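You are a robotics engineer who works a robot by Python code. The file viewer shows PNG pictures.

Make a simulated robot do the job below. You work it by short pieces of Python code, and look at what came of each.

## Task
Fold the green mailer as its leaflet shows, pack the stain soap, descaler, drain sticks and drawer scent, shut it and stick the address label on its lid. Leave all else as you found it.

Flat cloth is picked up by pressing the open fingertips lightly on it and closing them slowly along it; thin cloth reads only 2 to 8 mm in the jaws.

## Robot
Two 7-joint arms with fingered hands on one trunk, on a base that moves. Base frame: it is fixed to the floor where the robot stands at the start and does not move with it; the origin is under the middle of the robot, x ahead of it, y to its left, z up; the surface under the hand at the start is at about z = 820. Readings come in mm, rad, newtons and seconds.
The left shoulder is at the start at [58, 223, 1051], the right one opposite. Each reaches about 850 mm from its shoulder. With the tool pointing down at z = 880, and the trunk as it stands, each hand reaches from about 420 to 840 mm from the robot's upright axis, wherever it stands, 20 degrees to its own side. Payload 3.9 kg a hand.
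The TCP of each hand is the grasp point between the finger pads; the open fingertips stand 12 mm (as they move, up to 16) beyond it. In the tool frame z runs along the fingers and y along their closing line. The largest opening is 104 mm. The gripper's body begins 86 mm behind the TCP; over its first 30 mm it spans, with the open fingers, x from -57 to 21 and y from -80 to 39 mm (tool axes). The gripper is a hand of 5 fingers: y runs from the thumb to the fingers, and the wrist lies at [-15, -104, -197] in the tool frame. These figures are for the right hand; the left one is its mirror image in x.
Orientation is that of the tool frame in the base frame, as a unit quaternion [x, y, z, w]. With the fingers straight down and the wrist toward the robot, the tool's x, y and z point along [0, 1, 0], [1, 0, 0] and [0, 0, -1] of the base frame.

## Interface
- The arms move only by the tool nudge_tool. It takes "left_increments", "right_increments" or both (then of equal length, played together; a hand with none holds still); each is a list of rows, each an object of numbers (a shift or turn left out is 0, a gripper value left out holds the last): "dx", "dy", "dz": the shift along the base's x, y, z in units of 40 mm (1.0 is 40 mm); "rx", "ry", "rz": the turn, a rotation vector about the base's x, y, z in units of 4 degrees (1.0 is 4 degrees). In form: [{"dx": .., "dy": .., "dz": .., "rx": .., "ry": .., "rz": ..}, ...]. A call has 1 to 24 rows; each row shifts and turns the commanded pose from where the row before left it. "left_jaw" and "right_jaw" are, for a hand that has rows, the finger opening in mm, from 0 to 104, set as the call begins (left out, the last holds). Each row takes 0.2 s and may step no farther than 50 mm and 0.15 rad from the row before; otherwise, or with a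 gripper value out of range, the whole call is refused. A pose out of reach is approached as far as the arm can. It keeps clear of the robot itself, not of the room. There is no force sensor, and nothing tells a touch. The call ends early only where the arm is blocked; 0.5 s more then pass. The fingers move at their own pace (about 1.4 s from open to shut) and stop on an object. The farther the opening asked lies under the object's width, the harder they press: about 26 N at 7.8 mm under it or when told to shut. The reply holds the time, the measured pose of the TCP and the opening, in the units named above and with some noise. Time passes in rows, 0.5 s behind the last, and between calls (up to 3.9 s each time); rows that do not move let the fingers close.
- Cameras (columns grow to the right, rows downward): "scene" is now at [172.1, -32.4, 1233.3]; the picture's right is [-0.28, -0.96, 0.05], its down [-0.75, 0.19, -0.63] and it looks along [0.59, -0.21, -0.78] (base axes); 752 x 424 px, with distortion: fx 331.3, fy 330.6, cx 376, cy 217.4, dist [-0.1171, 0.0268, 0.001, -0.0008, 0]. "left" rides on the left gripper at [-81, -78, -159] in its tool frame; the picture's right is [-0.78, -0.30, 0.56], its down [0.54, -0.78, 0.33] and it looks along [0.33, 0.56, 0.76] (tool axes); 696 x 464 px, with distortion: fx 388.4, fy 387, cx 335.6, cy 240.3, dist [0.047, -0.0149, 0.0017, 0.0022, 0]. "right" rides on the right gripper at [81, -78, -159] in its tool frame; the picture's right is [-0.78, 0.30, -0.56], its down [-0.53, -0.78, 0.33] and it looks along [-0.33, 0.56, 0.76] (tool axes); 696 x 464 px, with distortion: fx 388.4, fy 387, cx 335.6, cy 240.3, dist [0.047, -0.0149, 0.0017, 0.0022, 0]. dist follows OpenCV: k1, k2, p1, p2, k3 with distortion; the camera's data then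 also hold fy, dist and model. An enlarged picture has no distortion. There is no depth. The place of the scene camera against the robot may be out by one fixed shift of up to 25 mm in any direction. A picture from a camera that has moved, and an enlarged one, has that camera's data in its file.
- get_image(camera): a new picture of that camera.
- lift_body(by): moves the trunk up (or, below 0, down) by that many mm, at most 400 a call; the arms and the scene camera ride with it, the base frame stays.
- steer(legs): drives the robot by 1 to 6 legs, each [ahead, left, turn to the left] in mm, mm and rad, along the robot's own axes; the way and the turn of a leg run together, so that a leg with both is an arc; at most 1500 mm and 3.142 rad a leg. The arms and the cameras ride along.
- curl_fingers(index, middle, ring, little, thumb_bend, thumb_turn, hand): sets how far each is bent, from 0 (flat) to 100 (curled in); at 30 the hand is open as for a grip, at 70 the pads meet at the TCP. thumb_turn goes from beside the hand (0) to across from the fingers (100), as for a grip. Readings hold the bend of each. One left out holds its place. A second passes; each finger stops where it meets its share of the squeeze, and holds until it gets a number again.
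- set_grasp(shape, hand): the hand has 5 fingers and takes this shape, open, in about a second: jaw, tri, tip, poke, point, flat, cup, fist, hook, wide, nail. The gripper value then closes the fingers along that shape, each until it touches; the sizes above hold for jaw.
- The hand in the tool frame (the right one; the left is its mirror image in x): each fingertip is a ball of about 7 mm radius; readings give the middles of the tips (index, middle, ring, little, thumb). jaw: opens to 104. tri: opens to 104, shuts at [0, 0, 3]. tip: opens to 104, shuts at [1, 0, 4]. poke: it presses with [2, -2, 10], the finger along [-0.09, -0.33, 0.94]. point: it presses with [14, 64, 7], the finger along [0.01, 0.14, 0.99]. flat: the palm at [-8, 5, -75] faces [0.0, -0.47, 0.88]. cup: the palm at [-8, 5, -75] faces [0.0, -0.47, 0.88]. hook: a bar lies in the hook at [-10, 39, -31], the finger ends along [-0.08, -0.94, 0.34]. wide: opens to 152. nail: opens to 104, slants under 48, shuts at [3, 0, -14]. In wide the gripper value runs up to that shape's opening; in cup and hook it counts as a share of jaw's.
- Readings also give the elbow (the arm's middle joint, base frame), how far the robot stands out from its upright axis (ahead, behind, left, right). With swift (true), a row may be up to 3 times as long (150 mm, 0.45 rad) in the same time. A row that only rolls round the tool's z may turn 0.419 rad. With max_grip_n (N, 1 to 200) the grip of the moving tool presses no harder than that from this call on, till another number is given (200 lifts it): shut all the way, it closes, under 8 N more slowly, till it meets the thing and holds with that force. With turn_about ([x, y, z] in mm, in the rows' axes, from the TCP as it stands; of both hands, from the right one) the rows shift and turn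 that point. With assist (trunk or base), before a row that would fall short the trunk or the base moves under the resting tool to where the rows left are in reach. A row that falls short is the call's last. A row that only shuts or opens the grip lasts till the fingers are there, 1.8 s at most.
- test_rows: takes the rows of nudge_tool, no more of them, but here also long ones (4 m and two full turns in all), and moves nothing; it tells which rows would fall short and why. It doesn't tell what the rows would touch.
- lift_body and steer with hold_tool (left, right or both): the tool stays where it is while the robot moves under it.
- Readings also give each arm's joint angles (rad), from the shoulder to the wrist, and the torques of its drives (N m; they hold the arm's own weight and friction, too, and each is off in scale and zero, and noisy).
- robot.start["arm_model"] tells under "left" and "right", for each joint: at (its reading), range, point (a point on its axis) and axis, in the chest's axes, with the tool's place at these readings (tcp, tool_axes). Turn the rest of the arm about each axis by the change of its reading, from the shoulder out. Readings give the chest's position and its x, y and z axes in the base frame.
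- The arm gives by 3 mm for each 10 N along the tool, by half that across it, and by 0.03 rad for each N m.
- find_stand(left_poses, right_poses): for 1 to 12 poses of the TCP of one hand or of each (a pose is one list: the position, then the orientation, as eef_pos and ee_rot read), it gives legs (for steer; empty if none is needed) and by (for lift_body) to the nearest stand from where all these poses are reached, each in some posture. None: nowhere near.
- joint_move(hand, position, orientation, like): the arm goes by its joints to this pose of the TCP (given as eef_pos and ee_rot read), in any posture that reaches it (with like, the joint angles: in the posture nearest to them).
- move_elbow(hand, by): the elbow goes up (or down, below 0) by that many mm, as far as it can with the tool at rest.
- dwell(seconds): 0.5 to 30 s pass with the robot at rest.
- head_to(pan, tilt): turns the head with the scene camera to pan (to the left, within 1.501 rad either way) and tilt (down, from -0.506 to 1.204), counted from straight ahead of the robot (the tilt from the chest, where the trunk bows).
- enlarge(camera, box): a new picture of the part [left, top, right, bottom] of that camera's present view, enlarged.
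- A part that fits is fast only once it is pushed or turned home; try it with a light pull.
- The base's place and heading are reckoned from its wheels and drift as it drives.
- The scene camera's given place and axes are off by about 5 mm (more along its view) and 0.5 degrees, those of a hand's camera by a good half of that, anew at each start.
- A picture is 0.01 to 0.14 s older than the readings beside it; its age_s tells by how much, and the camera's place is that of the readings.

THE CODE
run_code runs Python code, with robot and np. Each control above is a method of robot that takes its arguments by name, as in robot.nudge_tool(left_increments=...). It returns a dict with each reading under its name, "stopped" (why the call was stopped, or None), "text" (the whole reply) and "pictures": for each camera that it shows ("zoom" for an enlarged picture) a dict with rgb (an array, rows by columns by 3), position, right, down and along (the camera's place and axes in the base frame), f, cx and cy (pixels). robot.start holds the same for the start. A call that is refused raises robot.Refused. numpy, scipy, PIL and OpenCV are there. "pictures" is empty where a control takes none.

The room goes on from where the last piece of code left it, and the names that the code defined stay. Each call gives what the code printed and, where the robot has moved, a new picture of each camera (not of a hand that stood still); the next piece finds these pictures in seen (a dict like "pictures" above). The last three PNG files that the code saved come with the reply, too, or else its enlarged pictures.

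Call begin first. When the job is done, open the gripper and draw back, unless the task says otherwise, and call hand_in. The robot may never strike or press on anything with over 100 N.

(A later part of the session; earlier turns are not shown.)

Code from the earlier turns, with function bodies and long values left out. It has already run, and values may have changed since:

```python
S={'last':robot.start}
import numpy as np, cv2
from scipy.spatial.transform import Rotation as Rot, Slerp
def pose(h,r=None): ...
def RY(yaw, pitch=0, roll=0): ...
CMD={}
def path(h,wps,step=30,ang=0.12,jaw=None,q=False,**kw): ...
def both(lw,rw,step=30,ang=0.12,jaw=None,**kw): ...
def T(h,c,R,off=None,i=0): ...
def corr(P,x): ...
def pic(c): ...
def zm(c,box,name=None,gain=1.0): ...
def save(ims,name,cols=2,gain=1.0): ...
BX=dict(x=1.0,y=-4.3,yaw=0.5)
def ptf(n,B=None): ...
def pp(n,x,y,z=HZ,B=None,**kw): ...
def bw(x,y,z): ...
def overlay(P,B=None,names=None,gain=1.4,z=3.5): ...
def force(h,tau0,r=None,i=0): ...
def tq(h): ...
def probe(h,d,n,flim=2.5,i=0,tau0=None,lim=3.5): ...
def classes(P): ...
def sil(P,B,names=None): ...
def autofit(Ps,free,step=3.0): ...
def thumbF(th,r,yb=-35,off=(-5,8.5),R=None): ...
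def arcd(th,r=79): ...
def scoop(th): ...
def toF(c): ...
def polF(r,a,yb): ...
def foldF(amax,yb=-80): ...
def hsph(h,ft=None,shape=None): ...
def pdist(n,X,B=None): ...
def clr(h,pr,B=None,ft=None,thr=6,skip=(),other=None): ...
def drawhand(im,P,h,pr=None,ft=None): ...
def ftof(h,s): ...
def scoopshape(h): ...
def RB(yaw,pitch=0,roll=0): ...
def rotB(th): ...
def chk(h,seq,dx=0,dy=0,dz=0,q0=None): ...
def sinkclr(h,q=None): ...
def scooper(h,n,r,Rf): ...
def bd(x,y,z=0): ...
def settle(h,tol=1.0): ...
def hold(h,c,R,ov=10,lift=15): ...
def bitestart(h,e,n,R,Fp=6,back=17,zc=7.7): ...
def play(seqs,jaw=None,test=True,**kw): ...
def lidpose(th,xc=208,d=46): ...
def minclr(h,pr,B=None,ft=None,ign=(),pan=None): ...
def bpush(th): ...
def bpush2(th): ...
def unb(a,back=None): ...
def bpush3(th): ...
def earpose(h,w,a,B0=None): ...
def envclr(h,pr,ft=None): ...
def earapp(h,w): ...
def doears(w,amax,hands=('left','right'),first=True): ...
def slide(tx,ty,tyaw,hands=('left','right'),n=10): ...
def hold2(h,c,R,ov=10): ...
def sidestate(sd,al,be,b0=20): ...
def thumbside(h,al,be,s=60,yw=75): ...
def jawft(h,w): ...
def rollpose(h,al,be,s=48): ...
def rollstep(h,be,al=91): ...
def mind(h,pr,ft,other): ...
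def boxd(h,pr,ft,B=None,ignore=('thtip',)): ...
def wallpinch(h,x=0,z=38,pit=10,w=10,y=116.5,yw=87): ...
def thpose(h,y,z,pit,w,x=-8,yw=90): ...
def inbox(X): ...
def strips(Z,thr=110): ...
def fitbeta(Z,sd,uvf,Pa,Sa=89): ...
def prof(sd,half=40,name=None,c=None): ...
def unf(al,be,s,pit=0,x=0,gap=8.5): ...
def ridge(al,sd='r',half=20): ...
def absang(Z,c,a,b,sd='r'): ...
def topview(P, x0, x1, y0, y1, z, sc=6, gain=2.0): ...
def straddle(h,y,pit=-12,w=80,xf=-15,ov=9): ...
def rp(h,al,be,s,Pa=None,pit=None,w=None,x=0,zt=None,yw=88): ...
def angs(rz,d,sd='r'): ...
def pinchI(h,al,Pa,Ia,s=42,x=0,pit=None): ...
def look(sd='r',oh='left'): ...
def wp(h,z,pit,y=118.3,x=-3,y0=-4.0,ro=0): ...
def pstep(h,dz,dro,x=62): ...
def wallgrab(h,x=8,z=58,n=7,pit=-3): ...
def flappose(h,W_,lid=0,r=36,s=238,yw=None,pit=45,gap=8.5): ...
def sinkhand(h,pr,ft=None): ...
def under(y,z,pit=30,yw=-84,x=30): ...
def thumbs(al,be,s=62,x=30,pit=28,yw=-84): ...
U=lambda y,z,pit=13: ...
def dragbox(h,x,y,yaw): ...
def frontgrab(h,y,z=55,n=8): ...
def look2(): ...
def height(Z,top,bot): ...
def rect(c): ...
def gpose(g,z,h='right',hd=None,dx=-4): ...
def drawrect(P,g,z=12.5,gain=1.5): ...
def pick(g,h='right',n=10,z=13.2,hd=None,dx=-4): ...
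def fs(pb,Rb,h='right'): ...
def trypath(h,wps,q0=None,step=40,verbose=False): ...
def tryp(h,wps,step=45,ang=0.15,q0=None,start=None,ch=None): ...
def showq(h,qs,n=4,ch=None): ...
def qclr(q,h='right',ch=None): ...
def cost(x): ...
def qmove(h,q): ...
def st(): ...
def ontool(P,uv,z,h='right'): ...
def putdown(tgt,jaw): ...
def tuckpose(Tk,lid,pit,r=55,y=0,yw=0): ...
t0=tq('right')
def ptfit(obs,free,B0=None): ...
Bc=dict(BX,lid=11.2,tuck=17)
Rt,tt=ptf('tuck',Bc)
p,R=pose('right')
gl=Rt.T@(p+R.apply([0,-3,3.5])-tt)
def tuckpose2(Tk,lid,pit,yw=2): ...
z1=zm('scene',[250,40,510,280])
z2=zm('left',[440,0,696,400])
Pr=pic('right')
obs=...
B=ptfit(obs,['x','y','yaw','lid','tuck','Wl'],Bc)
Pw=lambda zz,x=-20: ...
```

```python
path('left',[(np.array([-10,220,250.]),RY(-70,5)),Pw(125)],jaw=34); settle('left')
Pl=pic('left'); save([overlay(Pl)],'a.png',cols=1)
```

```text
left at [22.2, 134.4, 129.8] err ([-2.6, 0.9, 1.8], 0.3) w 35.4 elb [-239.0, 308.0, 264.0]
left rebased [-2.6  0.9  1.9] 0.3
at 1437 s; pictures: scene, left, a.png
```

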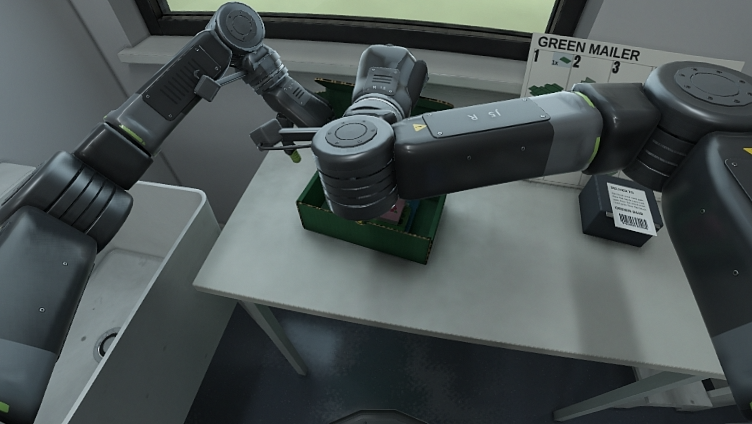

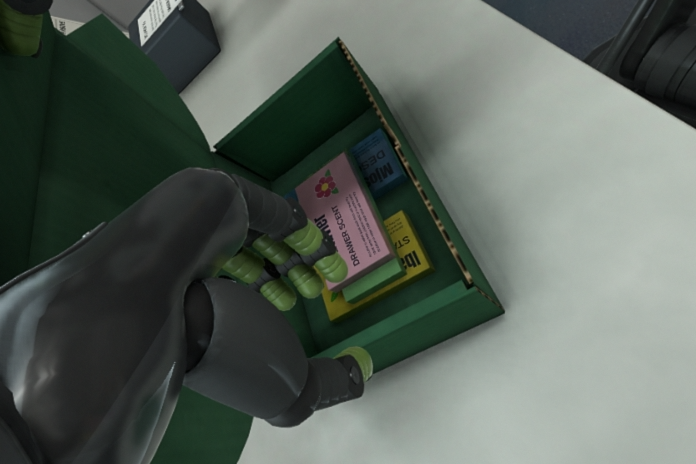

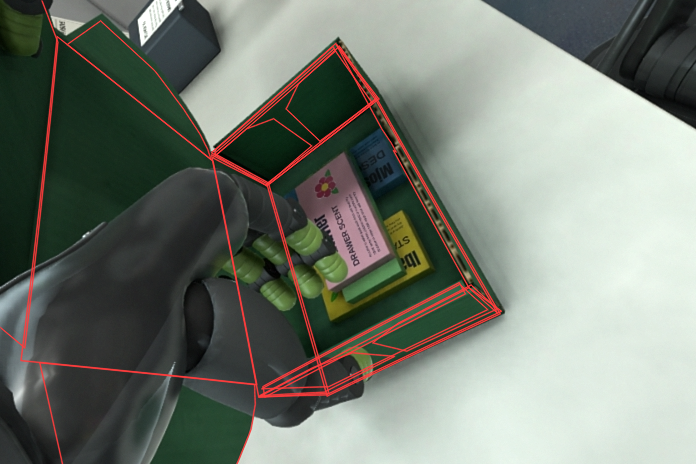

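```python
path('left',[Pw(60)],step=12,q=True)
path('left',[(None,None)]*3,jaw=16,q=True); r=path('left',[(None,None)]*4,jaw=0,max_grip_n=12); print(r['left_fingertips'])
BX.update(x=9.2,y=13.5,yaw=2.0)
path('left',[Pw(60)],step=6,ang=0.03); print(force('right',t0).round(1))
z1=zm('scene',[250,40,510,280]); Pl=pic('left'); Pr=pic('right')
B=dict(BX,lid=3,tuck=52); save([overlay(z1,B,gain=2),overlay(Pl,B,gain=1.5),overlay(Pr,B,gain=1.5)],'a.png',cols=1)
```

```text
left at [24.9, 133.4, 63.3] err ([0.0, -0.0, 0.3], 0.3) w 4.8 elb [-243.0, 301.0, 231.0]
[[-5.1, 8.3, 4.0], [10.9, 9.0, 2.7], [27.3, 9.2, 0.8], [43.0, 8.3, -12.5], [-0.4, -12.3, 2.7]]
left at [-15.1, 127.3, 63.7] err ([-0.2, -1.6, 0.7], 0.5) w 4.5 elb [-279.0, 346.0, 221.0]
[0.2 3.5 4.2]
at 1444 s; pictures: scene, left, a.png
```

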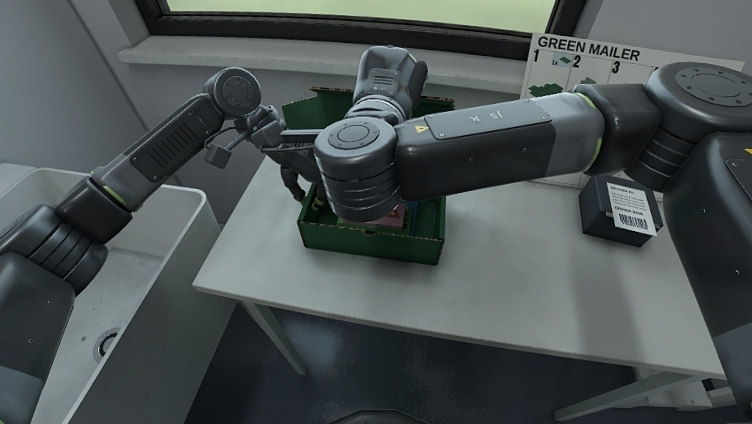

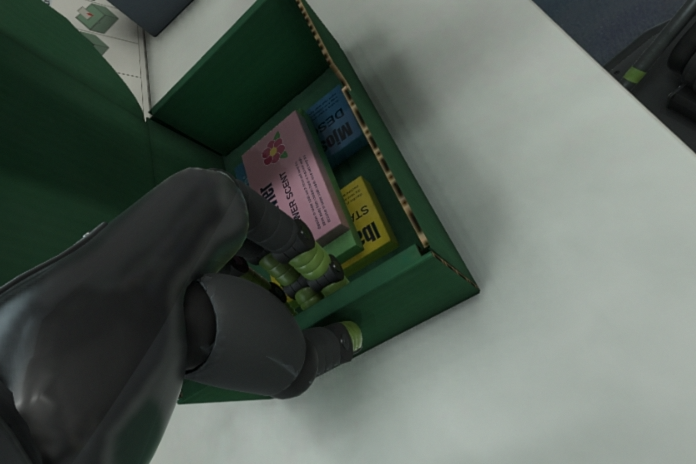

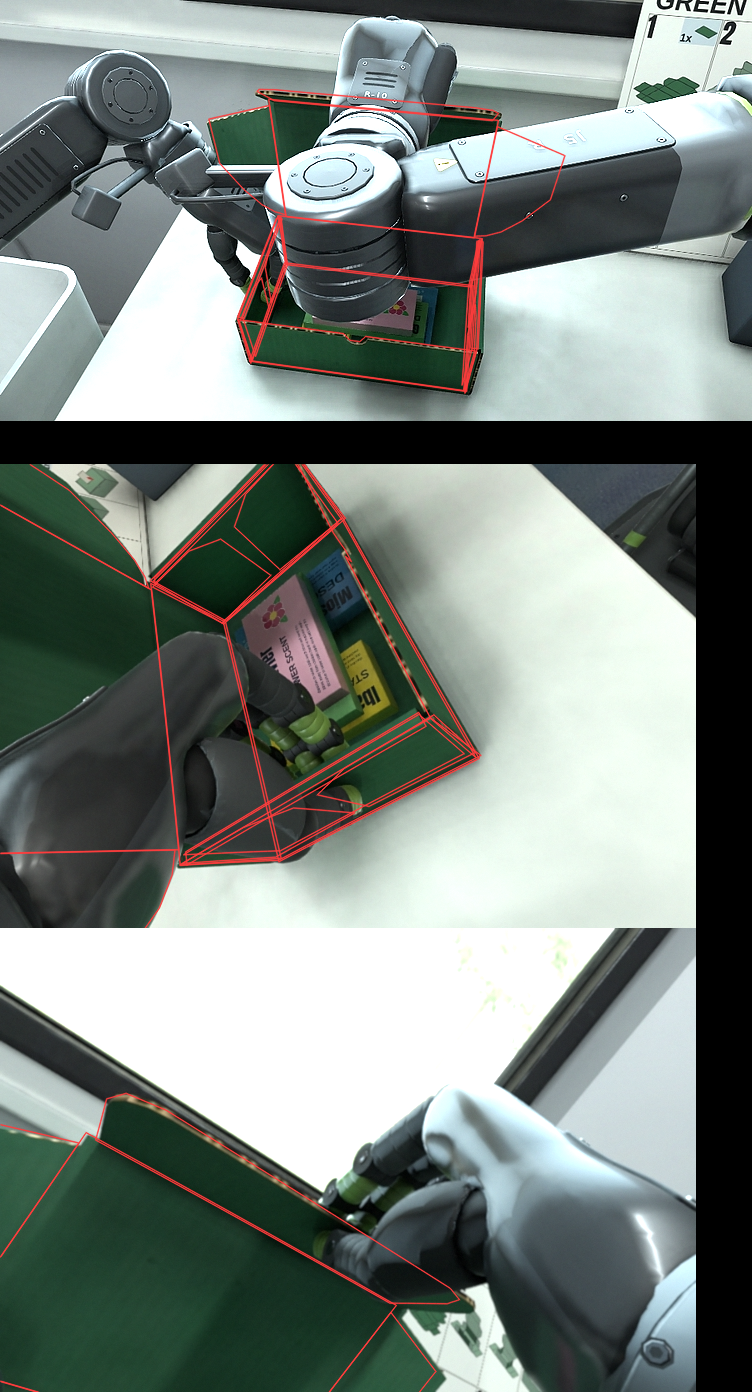

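```python
Bc=dict(BX,lid=3,tuck=52); Rt,tt=ptf('tuck',Bc); p,R=pose('right'); gl=Rt.T@(p+R.apply([0,-3,3.5])-tt); print(gl)
sq=[(64,3,51,2),(76,3,56,2),(88,3,62,2),(100,3,68,2)]
for a in sq:
    w,B=tuckpose2(*a); print(w[0].round(),clr('right',w,B,ft=jawft('right',3),thr=2,other=pose('left')))
for a in sq:
    w,B=tuckpose2(*a); r=path('right',[w],step=5,ang=0.05); print(force('right',t0).round(1))
z1=zm('scene',[250,40,510,280]); Pl=pic('left'); Pr=pic('right')
save([overlay(z1,B,gain=2),overlay(Pl,B,gain=1.5),overlay(Pr,B,gain=1.5)],'a.png',cols=1)
```

```text
[360.24  -9.55   8.82]
[ 40.   5. 259.] tuck:thtip-3
[ 36.   5. 247.] tuck:thtip-4,th+2
[ 34.   5. 236.] tuck:thtip-4,th+0,f0tip+2
[ 34.   5. 224.] tuck:thtip-4,th-1,f1tip+1
right at [36.7, 4.5, 259.3] err ([-3.8, -0.5, 0.6], 0.7) w 0.0 elb [-95.0, -313.0, 348.0]
[2.1 3.5 4.3]
right at [33.2, 5.5, 251.3] err ([-2.7, 0.7, 3.8], 0.7) w 0.0 elb [-96.0, -308.0, 340.0]
[4.7 4.4 5.7]
right at [30.4, 4.8, 239.8] err ([-3.4, 0.1, 4.2], 0.9) w 0.0 elb [-96.0, -299.0, 331.0]
[5.6 5.8 8. ]
right at [32.2, 4.3, 228.3] err ([-1.8, -0.4, 4.7], 1.5) w 0.0 elb [-96.0, -292.0, 310.0]
[ 7.5  6.8 11.8]
at 1448 s; pictures: scene, right, a.png
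```

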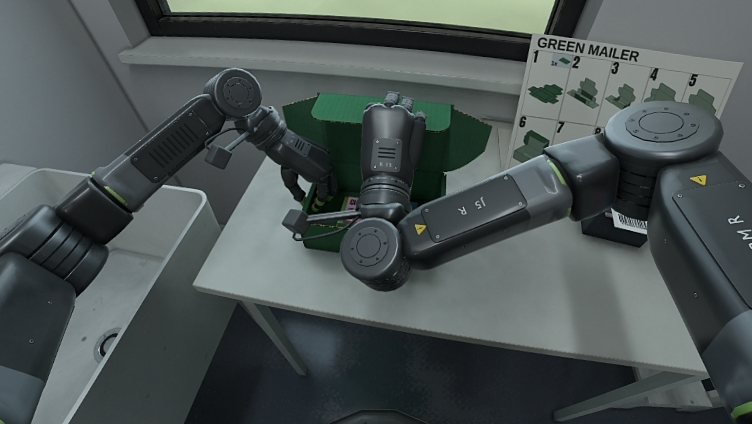

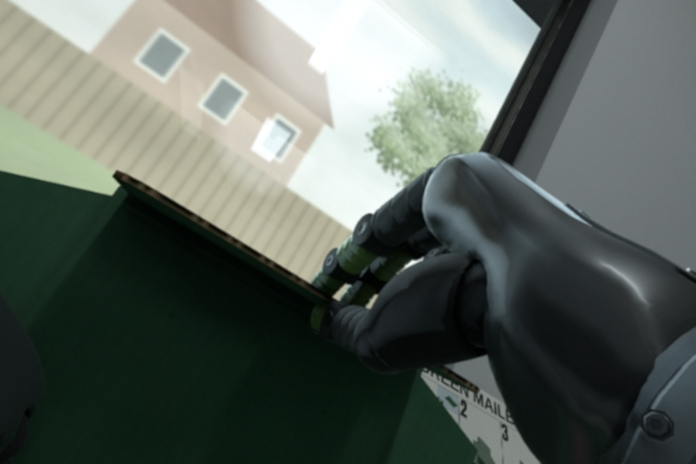

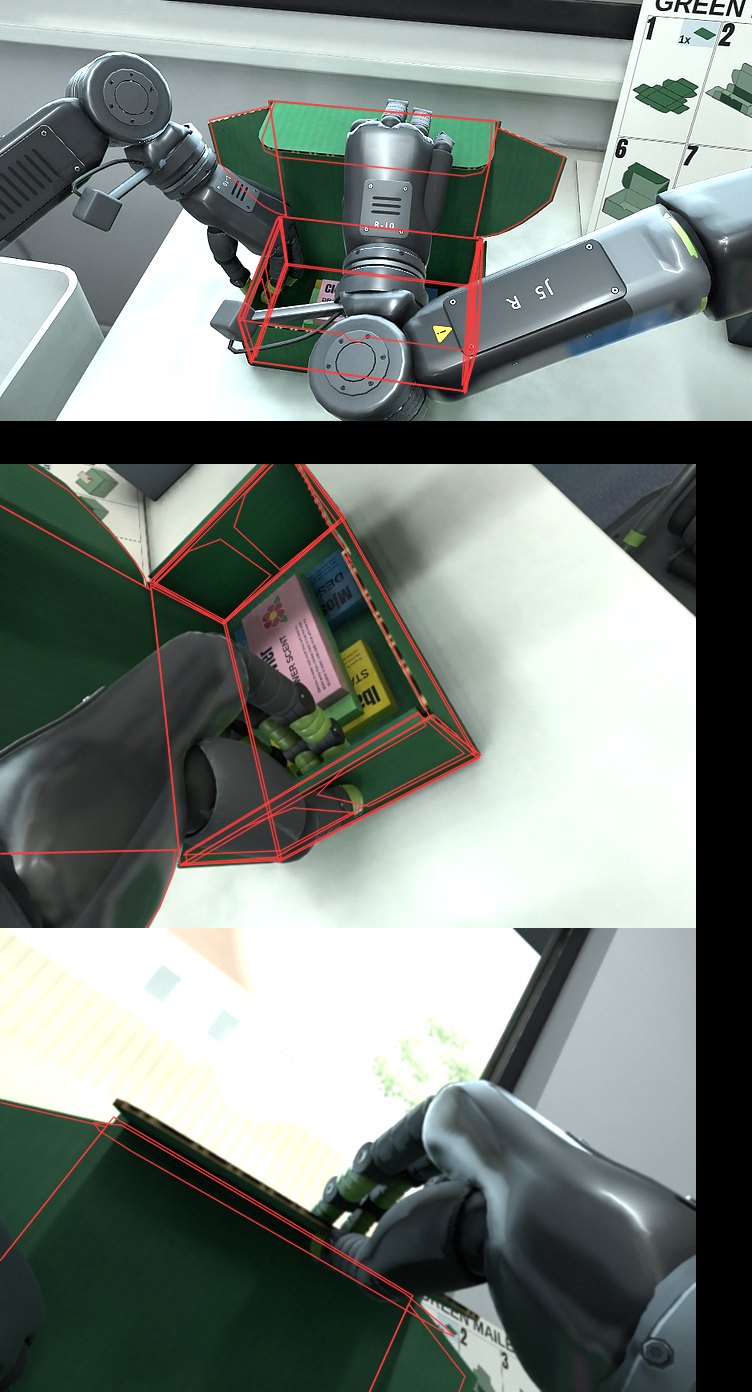

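```python
for a in [(108,3,74,2),(88,3,64,2),(72,2,56,2),(64,0,52,2)]:
    w,B=tuckpose2(*a); r=path('right',[w],step=6,ang=0.06,q=True)
    if a[0]==108: z1=zm('scene',[250,40,510,280]); im=overlay(z1,dict(B,tuck=100),gain=2)
path('right',[(None,None)]*4,jaw=40,max_grip_n=200)
p,R=CMD['right']; path('right',[(p+R.apply([0,0,-45]),R),(np.array([-60,-140,270.]),RY(20,35)),(np.array([-50,-220,240.]),RY(30,20))],step=20)
z1=zm('scene',[250,40,510,280]); Pr=pic('right')
B=dict(BX,lid=-3,tuck=62); save([im,overlay(z1,B,gain=2),overlay(Pr,B,gain=1.5)],'a.png',cols=1)
```

```text
right at [47.7, 4.5, 259.9] err ([-1.9, -0.8, -1.1], 0.6) w 38.8 elb [-95.0, -319.0, 294.0]
Traceback (most recent call last):
  File "code242", line 5, in <module>
    p,R=CMD['right']; path('right',[(p+R.apply([0,0,-45]),R),(np.array([-60,-140,270.]),RY(20,35)),(np.array([-50,-220,240.]),RY(30,20))],step=20)
                      ~~~~^^^^^^^^^^^^^^^^^^^^^^^^^^^^^^^^^^^^^^^^^^^^^^^^^^^^^^^^^^^^^^^^^^^^^^^^^^^^^^^^^^^^^^^^^^^^^^^^^^^^^^^^^^^^^^^^^^^^^^^^
RuntimeError: would fall short: [('right hand would fall short', 'row 10, 11, 12, 13 (row 10: joint 4 at its end (1 is at the shoulder); short by 15.0 mm and 0.035 rad; another posture of the arm reaches the last pose; with assist the robot looks for a place from which the rows are in reach)')]
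at 1455 s; pictures: scene, right, 2689_zoom.png
```

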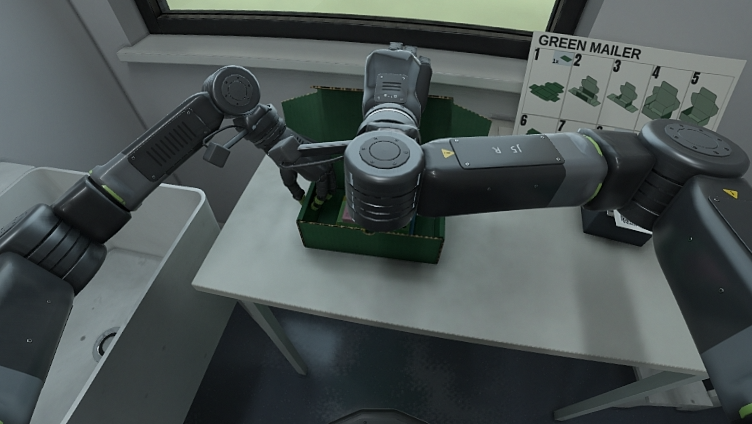

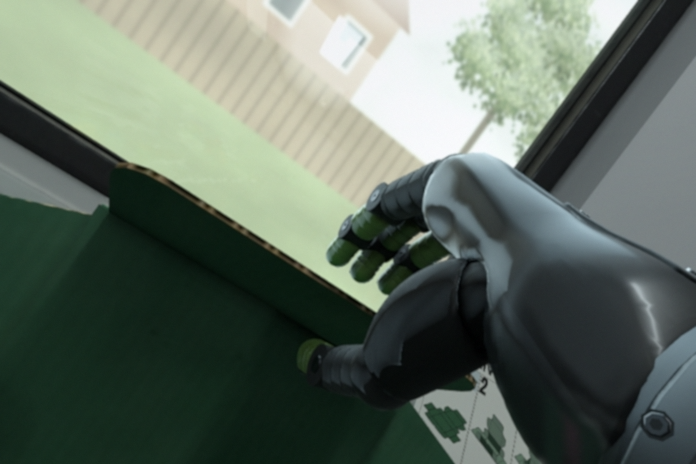

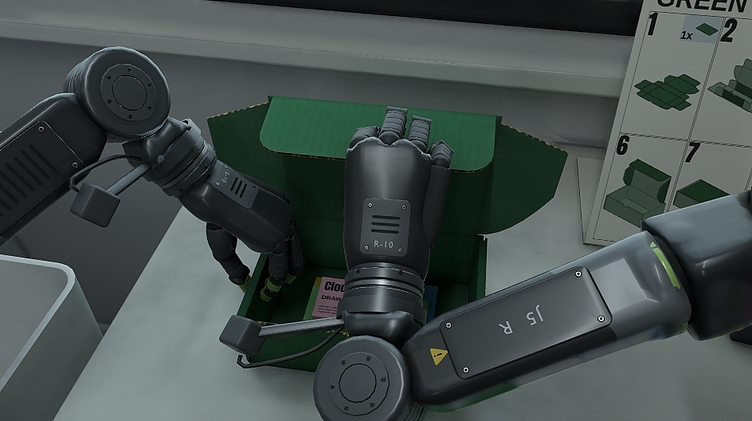

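```python
p,R=CMD['right']; wps=[(p+R.apply([0,0,-45]),R),(np.array([0,-100,300.]),RY(15,22)),(np.array([10,-240,280.]),RY(25,10))]
path('right',wps,step=20)
z1=zm('scene',[250,40,510,280]); Pr=pic('right')
B=dict(BX,lid=-3,tuck=60); save([overlay(z1,B,gain=2),overlay(Pr,B,gain=1.5)],'a.png',cols=1)
```

```text
right at [7.3, -239.8, 279.4] err ([-2.7, 0.2, -0.6], 0.4) w 38.8 elb [-214.0, -555.0, 314.0]
at 1459 s; pictures: scene, right, a.png
```

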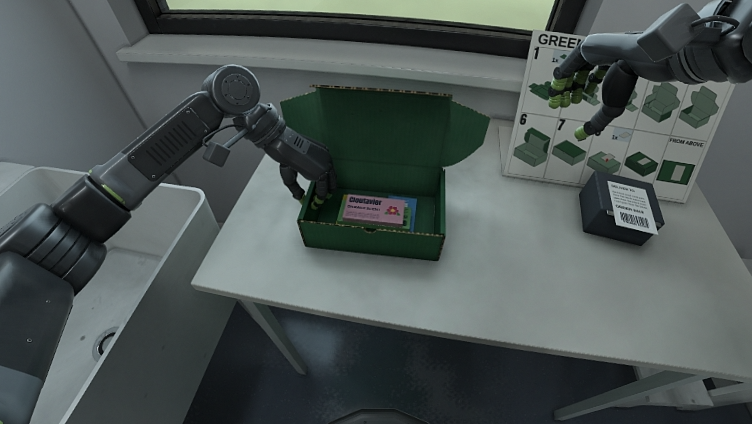

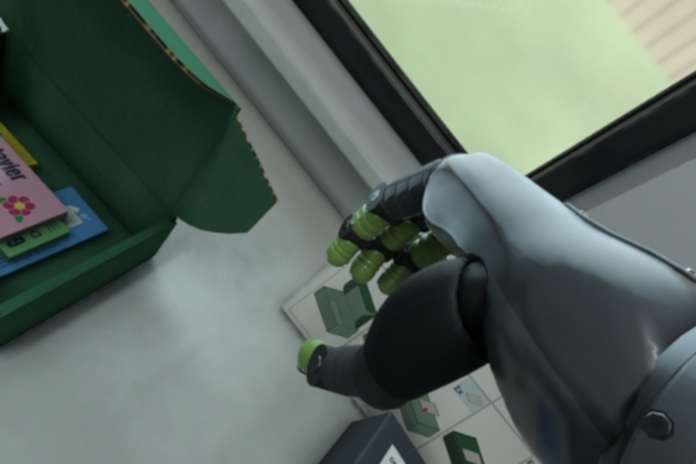

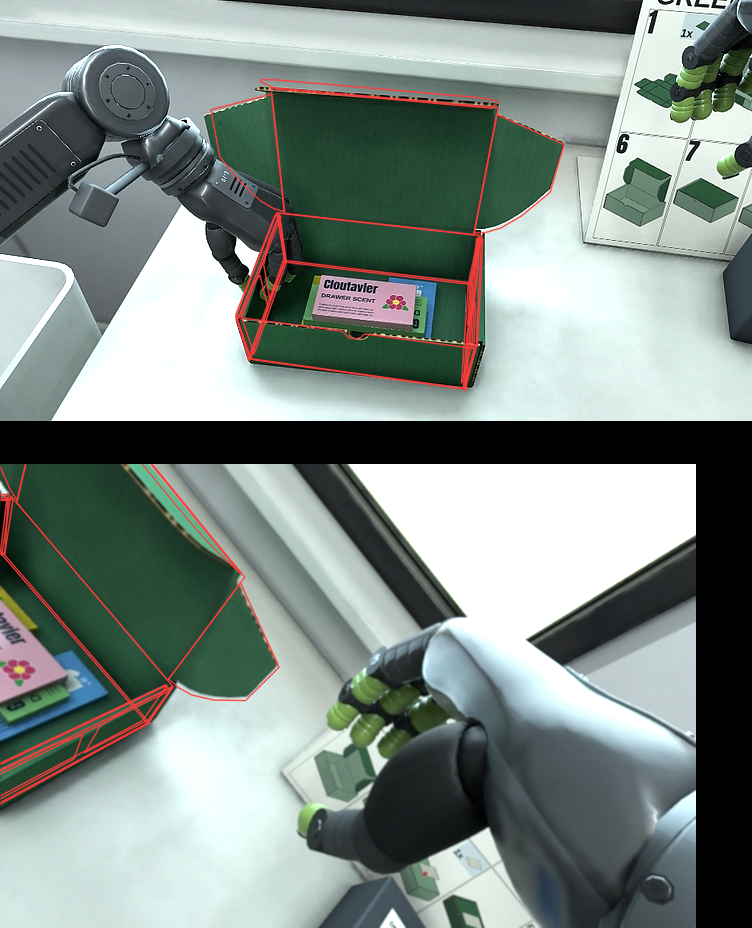

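```python
path('left',[(None,None)]*3,jaw=34,max_grip_n=200,q=True)
path('left',[Pw(130,-25),(np.array([-40,250,230.]),RY(-60,10))],step=20)
BX.update(tuck=65,lid=-2)
Ps=pic('scene'); autofit([Ps],['x','y','yaw','lid']); 
z1=zm('scene',[250,40,510,280]); save([overlay(z1,gain=2),overlay(pic('left')),overlay(pic('right'))],'a.png',cols=1)
def Rside(h,psi,tilt):
    # tool z heading psi (box frame, for left; mirrored for right), tilted down by tilt; y horizontal
    sg=1 if h=='left' else -1; a=np.radians(sg*psi+BX['yaw']); t=np.radians(tilt)
    z=np.array([np.cos(a)*np.cos(t),np.sin(a)*np.cos(t),-np.sin(t)]); y=sg*np.array([-np.sin(a),np.cos(a),0]); return Rot.from_matrix(np.c_[np.cross(y,z),y,z])
def sidepose(h,W_,lag,lid=0,r=55,s=100,tilt=22):
    sg=1 if h=='left' else -1; B=dict(BX,lid=lid,Wl=W_,Wr=W_)
    return T(h,pp('W'+h[0],155+s,sg*(110.2+r),2,B),Rside(h,-90+W_-lag,tilt),[0,0,3]),B
sq=[(0,-5,-2),(8,-14,0),(20,-10,0),(35,-2,0),(50,6,0),(65,14,0),(80,22,0),(92,28,0),(103,33,0)]
for a in sq:
    (l,B),(r_,_)=sidepose('left',*a),sidepose('right',*a)
    print(a,l[0].round(),r_[0].round(),clr('left',l,B,ft=jawft('left',3),thr=8,other=r_),'|',envclr('right',r_,ft=jawft('right',3)))
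```

```text
left at [-38.8, 250.9, 230.1] err ([1.2, 0.9, 0.1], 0.4) w 32.8 elb [-367.0, 427.0, 273.0]
fit {'x': 9.6, 'y': 11.8, 'yaw': 4.3, 'lid': -0.6} 1777
(0, -5, -2) [ 87. 186. 181.] [ 113. -149.  181.] Wl:f0tip-0,thtip-0,f1tip+1 | [('leaf', 'palm', 108), ('disp', 'wrist', 127)]
(8, -14, 0) [ 76. 184. 182.] [ 101. -149.  182.] Wl:f2tip-1,f1tip-0,thtip-0 | [('leaf', 'f2', 128), ('disp', 'wrist', 159)]
(20, -10, 0) [ 64. 181. 182.] [  89. -147.  182.] Wl:thtip-0,f1tip-0,f2tip-0 | [('leaf', 'f2', 145), ('disp', 'palm', 176)]
(35, -2, 0) [ 52. 173. 183.] [  75. -141.  183.] Wl:f0tip-0,thtip-0,f1tip+0 | [('leaf', 'f1', 163), ('disp', 'palm', 182)]
(50, 6, 0) [ 42. 162. 184.] [  64. -132.  184.] Wl:f0tip-1,thtip-0,f1tip+1 | [('leaf', 'f1', 180), ('disp', 'palm', 192)]
(65, 14, 0) [ 35. 149. 184.] [  55. -120.  184.] Wl:f0tip-1,thtip-0,f1tip+1 | [('leaf', 'f1', 196), ('disp', 'palm', 208)]
(80, 22, 0) [ 31. 135. 185.] [  50. -107.  185.] Wl:f0tip-2,thtip-1,f1tip+1 | [('leaf', 'f1', 210), ('disp', 'palm', 227)]
(92, 28, 0) [ 31. 123. 185.] [ 48. -95. 185.] Wl:f0tip-2,thtip-1,f1tip+0 | [('leaf', 'f1', 221), ('disp', 'palm', 244)]
(103, 33, 0) [ 33. 113. 185.] [ 48. -84. 185.] Wl:f0tip-3,thtip-2,f1tip+0 | [('leaf', 'f1', 229), ('disp', 'palm', 262)]
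at 1465 s; pictures: scene, left, a.png
```

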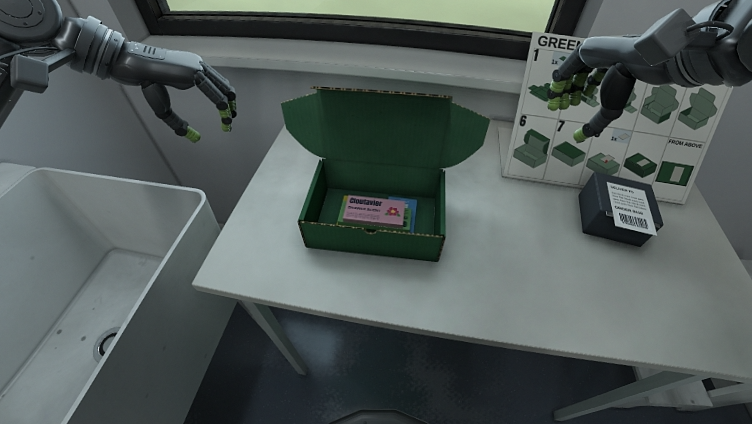

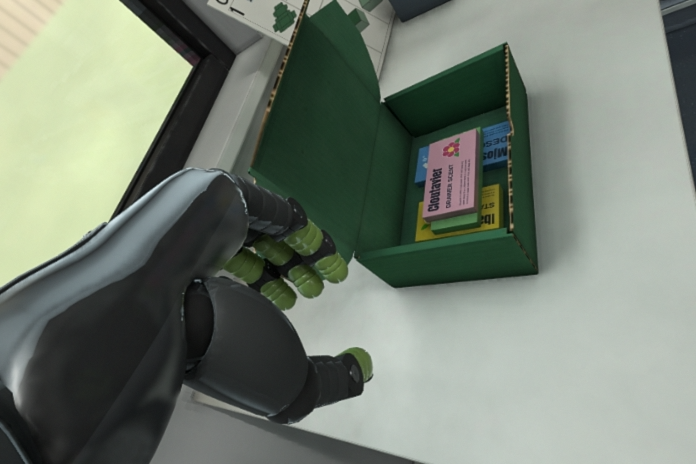

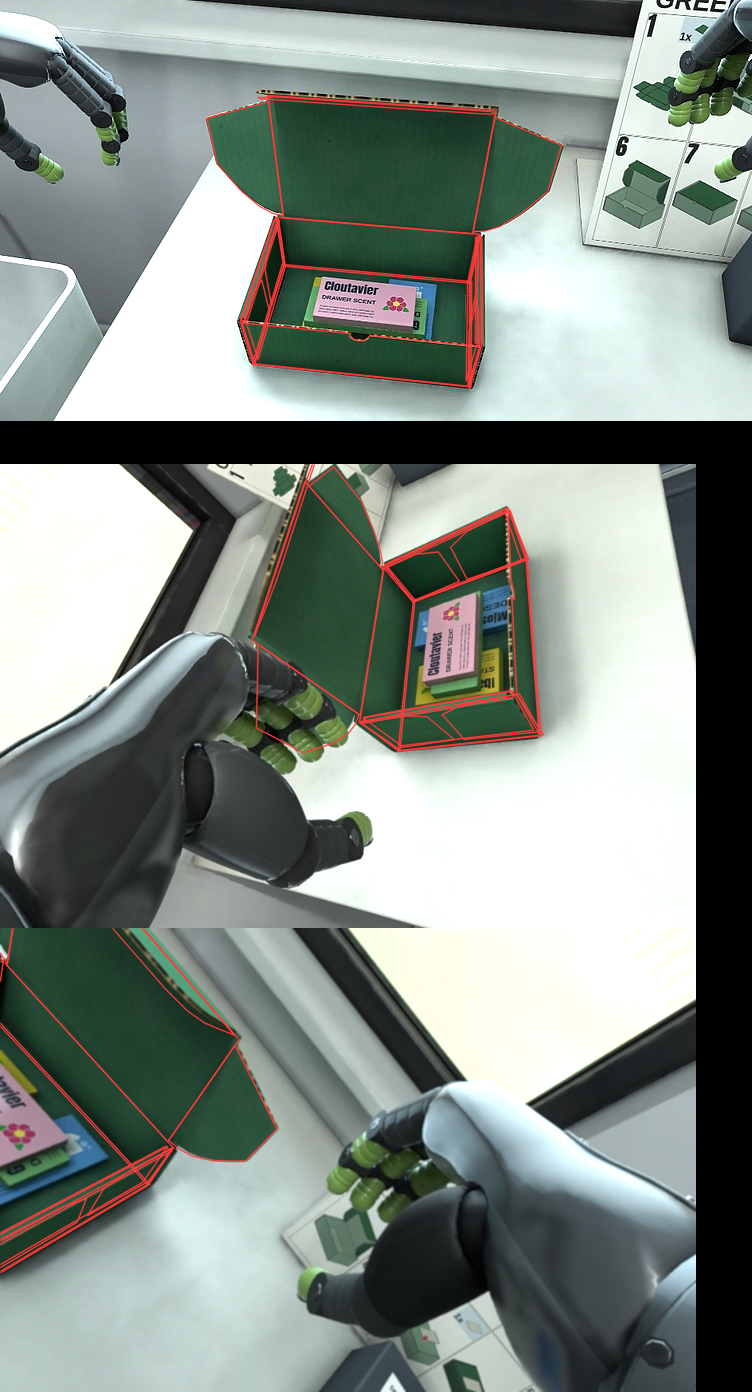

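```python
BX.update(Wl=-2,Wr=0)
sq[0]=(0,-5,-0.6)
def back(pr,d): return (pr[0]-pr[1].apply([0,0,d]),pr[1])
LW=[sidepose('left',*a)[0] for a in sq]; RWs=[sidepose('right',*a)[0] for a in sq]
tryp('left',[back(LW[0],55)]+LW,step=40,ang=0.2); tryp('right',[back(RWs[0],55)]+RWs,step=40,ang=0.2)
print(back(LW[0],55)[0],back(RWs[0],55)[0], envclr('right',back(RWs[0],55),ft=jawft('right',44)))
```

```text
0 [-25. 248. 226.] e0.0 m0.60 [ 1.25  0.93 -0.78  1.46  1.91 -1.38 -0.59] elb [-358.  423.  267.] wr [-83. 390. 390.]
3 [ 18. 243. 216.] e0.0 m0.73 [ 1.11  0.84 -0.66  1.3   1.94 -1.24 -0.23] elb [-346.  406.  233.] wr [-61. 417. 333.]
6 [ 62. 238. 205.] e0.0 m0.92 [ 0.95  0.75 -0.49  1.28  1.84 -1.06  0.24] elb [-345.  385.  189.] wr [-56. 413. 277.]
9 [ 85. 186. 181.] e0.0 m1.00 [ 0.85  0.63 -0.45  1.37  1.65 -0.92  0.5 ] elb [-339.  357.  154.] wr [-49. 355. 241.]
12 [ 64. 181. 182.] e0.0 m0.64 [ 0.63  0.72 -0.45  1.85  0.79 -0.73  1.47] elb [-394.  370.  129.] wr [-128.  278.  242.]
15 [ 35. 149. 184.] e0.0 m0.35 [ 0.45  0.38 -0.36  2.14  0.05 -1.16  1.79] elb [-393.  273.   55.] wr [-180.  171.  244.]
18 [ 33. 113. 185.] e0.0 m0.38 [ 0.43  0.02 -0.49  2.1  -0.57 -1.39  1.89] elb [-371.  159.   33.] wr [-176.   63.  245.]
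0 [  24. -234.  269.] e0.0 m0.40 [ 1.36  1.15 -0.88  2.08  1.28 -1.28  0.75] elb [-227. -564.  306.] wr [ -87. -329.  438.]
3 [  67. -217.  235.] e0.0 m0.57 [ 1.12  1.19 -0.85  1.91  1.43 -0.84  0.88] elb [-245. -573.  278.] wr [ -34. -372.  362.]
6 [ 110. -200.  202.] e0.0 m0.76 [ 0.84  1.08 -0.76  1.73  1.7  -0.49  0.87] elb [-246. -557.  226.] wr [   3. -387.  262.]
9 [ 105. -149.  181.] e0.0 m0.61 [ 0.78  0.97 -0.75  1.87  0.9  -0.51  1.61] elb [-236. -533.  194.] wr [ -28. -318.  241.]
12 [  75. -141.  183.] e0.0 m0.30 [ 0.45  0.58 -0.41  2.18  0.13 -1.11  1.94] elb [-269. -449.   82.] wr [-114. -243.  243.]
15 [  50. -107.  185.] e0.0 m0.28 [ 0.38  0.08 -0.49  2.21 -0.56 -1.43  1.9 ] elb [-301. -295.   27.] wr [-164. -134.  245.]
17 [ 48. -84. 185.] e0.0 m0.26 [ 0.41 -0.11 -0.58  2.06 -0.9  -1.53  1.99] elb [-307. -232.   33.] wr [-167.  -67.  244.]
[ 76.72 236.24 201.82] [ 109.52 -200.08  201.82] [('leaf', 'f2', 102), ('disp', 'wrist', 137)]
at 1465 s; pictures: none, as the robot has not moved
```

```python
def sidepose(h,W_,lag,lid=0,r=52,s=100,tilt=33):
    sg=1 if h=='left' else -1; B=dict(BX,lid=lid,Wl=W_,Wr=W_)
    R=Rside(h,-90+W_,tilt)*Rot.from_euler('x',lag,degrees=True)
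    return T(h,pp('W'+h[0],155+s,sg*(110.2+r),2,B),R,[0,-1.5,3]),B
print(sidepose('left',90,30)[0][1].apply([0,0,1]),sidepose('right',90,30)[0][1].apply([0,0,1]))
LW=[sidepose('left',*a)[0] for a in sq]; RWs=[sidepose('right',*a)[0] for a in sq]
for a,l,r_ in list(zip(sq,LW,RWs))[::2]: print(a,clr('left',l,sidepose('left',*a)[1],ft=jawft('left',3),thr=8,other=r_))
tryp('left',[back(LW[0],55)]+LW,step=40,ang=0.2); tryp('right',[back(RWs[0],55)]+RWs,step=40,ang=0.2)
both([(np.array([20,270,225.]),back(LW[0],55)[1]),back(LW[0],50)],[(np.array([60,-240,250.]),back(RWs[0],55)[1]),back(RWs[0],50)],jaw={'left':44,'right':44})
settle('left'); settle('right'); print(sinkclr('left'))
save([overlay(pic('left')),overlay(pic('right'))],'a.png',cols=1)
```

```text
[ 0.76 -0.44 -0.47] [ 0.69  0.55 -0.47]
(0, -5, -0.6) Wl:thtip-2,f0tip+1,f1tip+2
(20, -10, 0) Wl:thtip-2,f0tip+1,f1tip+2
(50, 6, 0) Wl:thtip-2,f0tip+1,f1tip+2
(80, 22, 0) Wl:thtip-2,f0tip+0,f1tip+1
(103, 33, 0) Wl:thtip-3,f1tip-1,th-1
0 [-25. 247. 228.] e0.0 m0.61 [ 1.25  0.93 -0.78  1.48  1.89 -1.37 -0.58] elb [-359.  423.  268.] wr [-85. 385. 393.]
3 [ 19. 239. 221.] e0.0 m0.77 [ 1.15  0.87 -0.71  1.37  1.87 -1.21 -0.2 ] elb [-348.  411.  243.] wr [-65. 400. 351.]
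6 [ 64. 231. 214.] e0.0 m0.95 [ 1.04  0.8  -0.62  1.35  1.75 -1.02  0.28] elb [-344.  397.  214.] wr [-57. 392. 312.]
9 [ 87. 183. 182.] e0.0 m1.07 [ 0.96  0.71 -0.63  1.42  1.57 -0.89  0.55] elb [-335.  375.  184.] wr [-47. 339. 271.]
12 [ 67. 178. 183.] e0.0 m0.62 [ 0.77  0.78 -0.6   1.86  0.72 -0.82  1.47] elb [-378.  386.  160.] wr [-122.  264.  266.]
15 [ 39. 149. 184.] e0.0 m0.39 [ 0.7   0.5  -0.53  2.09  0.24 -1.44  1.95] elb [-347.  318.  108.] wr [-158.  166.  290.]
18 [ 37. 115. 184.] e0.0 m0.25 [ 0.61  0.05 -0.47  2.07 -0.31 -1.72  2.05] elb [-323.  178.   62.] wr [-155.   76.  293.]
0 [  27. -232.  269.] e0.0 m0.40 [ 1.37  1.14 -0.88  2.08  1.26 -1.28  0.76] elb [-223. -561.  306.] wr [ -86. -325.  438.]
3 [  77. -208.  234.] e0.0 m0.59 [ 1.15  1.14 -0.87  1.9   1.36 -0.87  0.94] elb [-233. -563.  275.] wr [ -28. -358.  363.]
6 [ 111. -169.  197.] e0.0 m0.71 [ 0.98  1.02 -0.86  1.77  1.34 -0.61  1.1 ] elb [-221. -541.  233.] wr [   2. -343.  286.]
9 [ 102. -146.  182.] e0.0 m0.48 [ 0.77  0.9  -0.71  2.    0.52 -0.79  1.76] elb [-229. -519.  181.] wr [ -56. -284.  260.]
12 [  67. -131.  184.] e0.0 m0.29 [ 0.66  0.52 -0.57  2.2   0.1  -1.53  2.  ] elb [-219. -421.  104.] wr [-121. -198.  284.]
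15 [ 52. -96. 184.] e0.0 m0.19 [ 0.54 -0.06 -0.47  2.12 -0.53 -1.79  1.98] elb [-263. -244.   52.] wr [-144. -105.  293.]
16 [ 52. -86. 184.] e0.0 m0.19 [ 0.52 -0.19 -0.47  2.05 -0.71 -1.77  2.03] elb [-279. -205.   54.] wr [-144.  -76.  293.]
left at [79.3, 223.2, 209.4] err ([0.1, -1.0, 0.5], 0.3) elb [-348.0, 408.0, 238.0]
right at [107.9, -187.3, 207.3] err ([-2.3, 0.5, -1.6], 0.5) elb [-228.0, -556.0, 245.0]
left rebased [ 0.5 -0.9  0.2] 0.3
right rebased [-1.9  0.5 -1.9] 0.5
127
at 1471 s; pictures: scene, right, left, a.png
```

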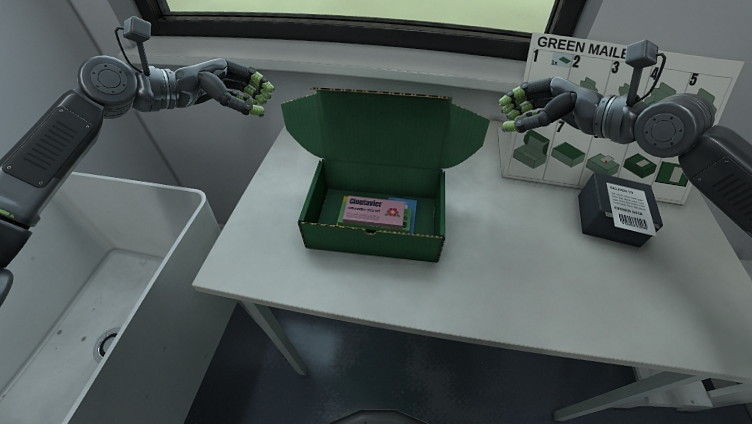

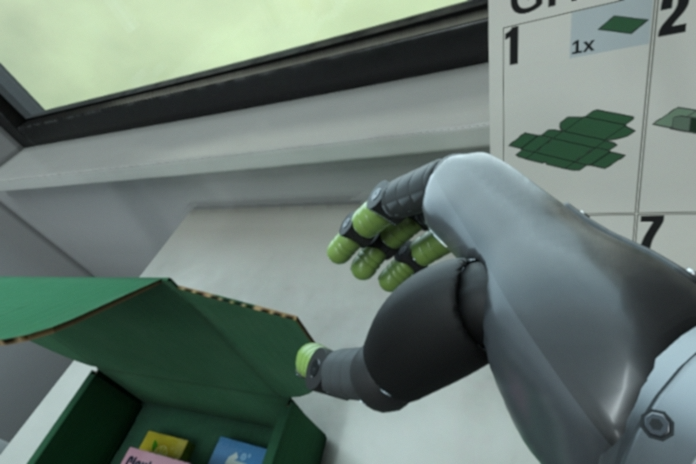

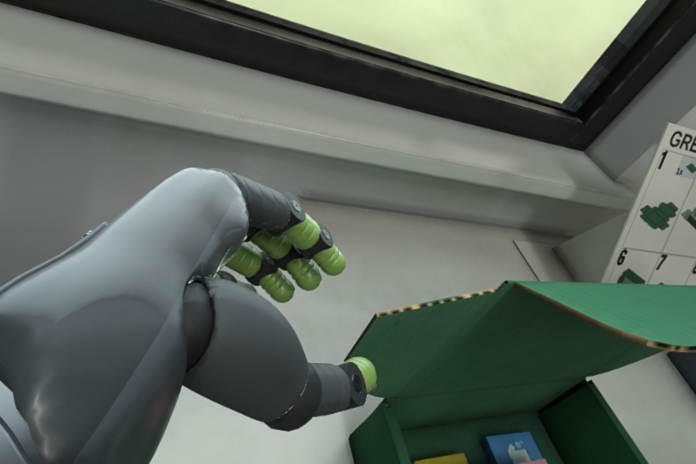

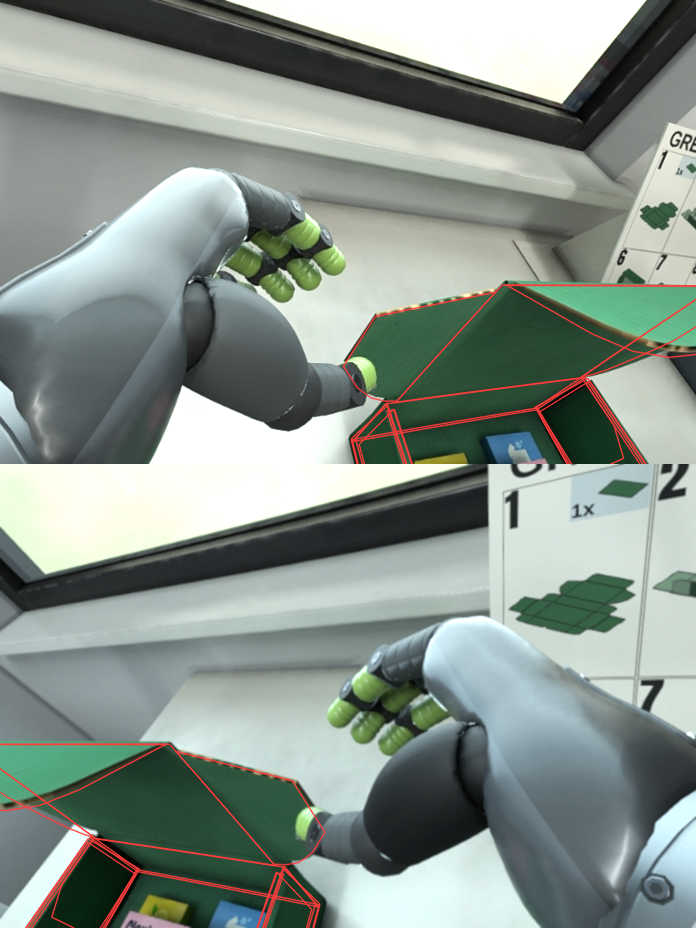

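```python
both([LW[0]],[RWs[0]],step=10); settle('left'); settle('right')
both([(None,None)]*3,[(None,None)]*3,jaw={'left':16,'right':16})
both([(None,None)]*4,[(None,None)]*4,jaw={'left':0,'right':0},max_grip_n=14)
print(S['last']['left_fingertips'],S['last']['right_fingertips']); tl=tq('left'); tr=tq('right')
for i in (1,2,3,4):
    both([LW[i]],[RWs[i]],step=5,ang=0.06); print(force('left',tl).round(1),force('right',tr).round(1))
B=sidepose('left',*sq[4])[1]; z1=zm('scene',[250,40,510,280]); save([overlay(z1,B,gain=2),overlay(pic('left'),B),overlay(pic('right'),B)],'a.png',cols=1)
```

```text
left at [86.1, 184.0, 180.0] err ([-0.6, 1.1, -1.8], 0.2) elb [-341.0, 401.0, 227.0]
right at [111.3, -145.6, 182.3] err ([-0.1, 0.2, 0.5], 0.5) elb [-212.0, -529.0, 227.0]
left rebased [-0.9  1.  -1.6] 0.3
left at [89.0, 183.1, 182.0] err ([2.4, 0.2, 0.2], 0.3) elb [-341.0, 395.0, 229.0]
right at [111.1, -145.7, 182.5] err ([-0.3, 0.1, 0.7], 0.5) elb [-212.0, -529.0, 227.0]
left at [89.0, 183.0, 181.8] err ([2.3, 0.1, 0.0], 0.4) elb [-341.0, 395.0, 229.0]
right at [111.1, -145.7, 182.3] err ([-0.3, 0.1, 0.5], 0.6) elb [-212.0, -529.0, 227.0]
[[-6.2, 6.5, 3.9], [10.6, 5.0, 4.0], [27.3, 2.1, -0.7], [43.1, 1.7, -13.3], [-0.7, -7.4, 2.8]] [[7.4, 5.0, 4.3], [-10.6, 4.9, 2.8], [-27.4, 3.1, 1.0], [-43.2, 1.6, -12.4], [0.5, -7.8, 1.7]]
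left at [78.6, 180.3, 183.6] err ([1.1, -1.6, 1.2], 0.4) elb [-376.0, 418.0, 225.0]
right at [101.8, -145.9, 183.5] err ([-0.5, 0.4, 1.1], 0.3) elb [-228.0, -526.0, 191.0]
[-1.9 -3.7  0.1] [-4.2  0.5  1.2]
left at [68.8, 178.5, 183.5] err ([1.9, 0.1, 0.5], 0.6) elb [-378.0, 415.0, 210.0]
right at [92.5, -144.4, 184.6] err ([1.3, 0.0, 1.6], 0.2) elb [-223.0, -510.0, 173.0]
[-4.  -1.4  1.3] [-3.4  0.   0.6]
left at [57.2, 172.4, 186.1] err ([2.2, 1.1, 2.5], 0.3) elb [-378.0, 408.0, 198.0]
right at [79.1, -140.5, 184.8] err ([0.7, -1.3, 1.2], 0.4) elb [-213.0, -486.0, 156.0]
[-5.9  0.2  2.6] [-2.1 -2.6  1.4]
left at [46.3, 162.1, 186.1] err ([0.8, 0.7, 2.0], 0.2) elb [-363.0, 390.0, 188.0]
right at [66.7, -132.2, 185.4] err ([-0.7, -1.4, 1.3], 0.5) elb [-199.0, -457.0, 144.0]
[-6.4  0.5  4.1] [-0.4 -1.2 -0. ]
at 1483 s; pictures: scene, right, left, a.png
```

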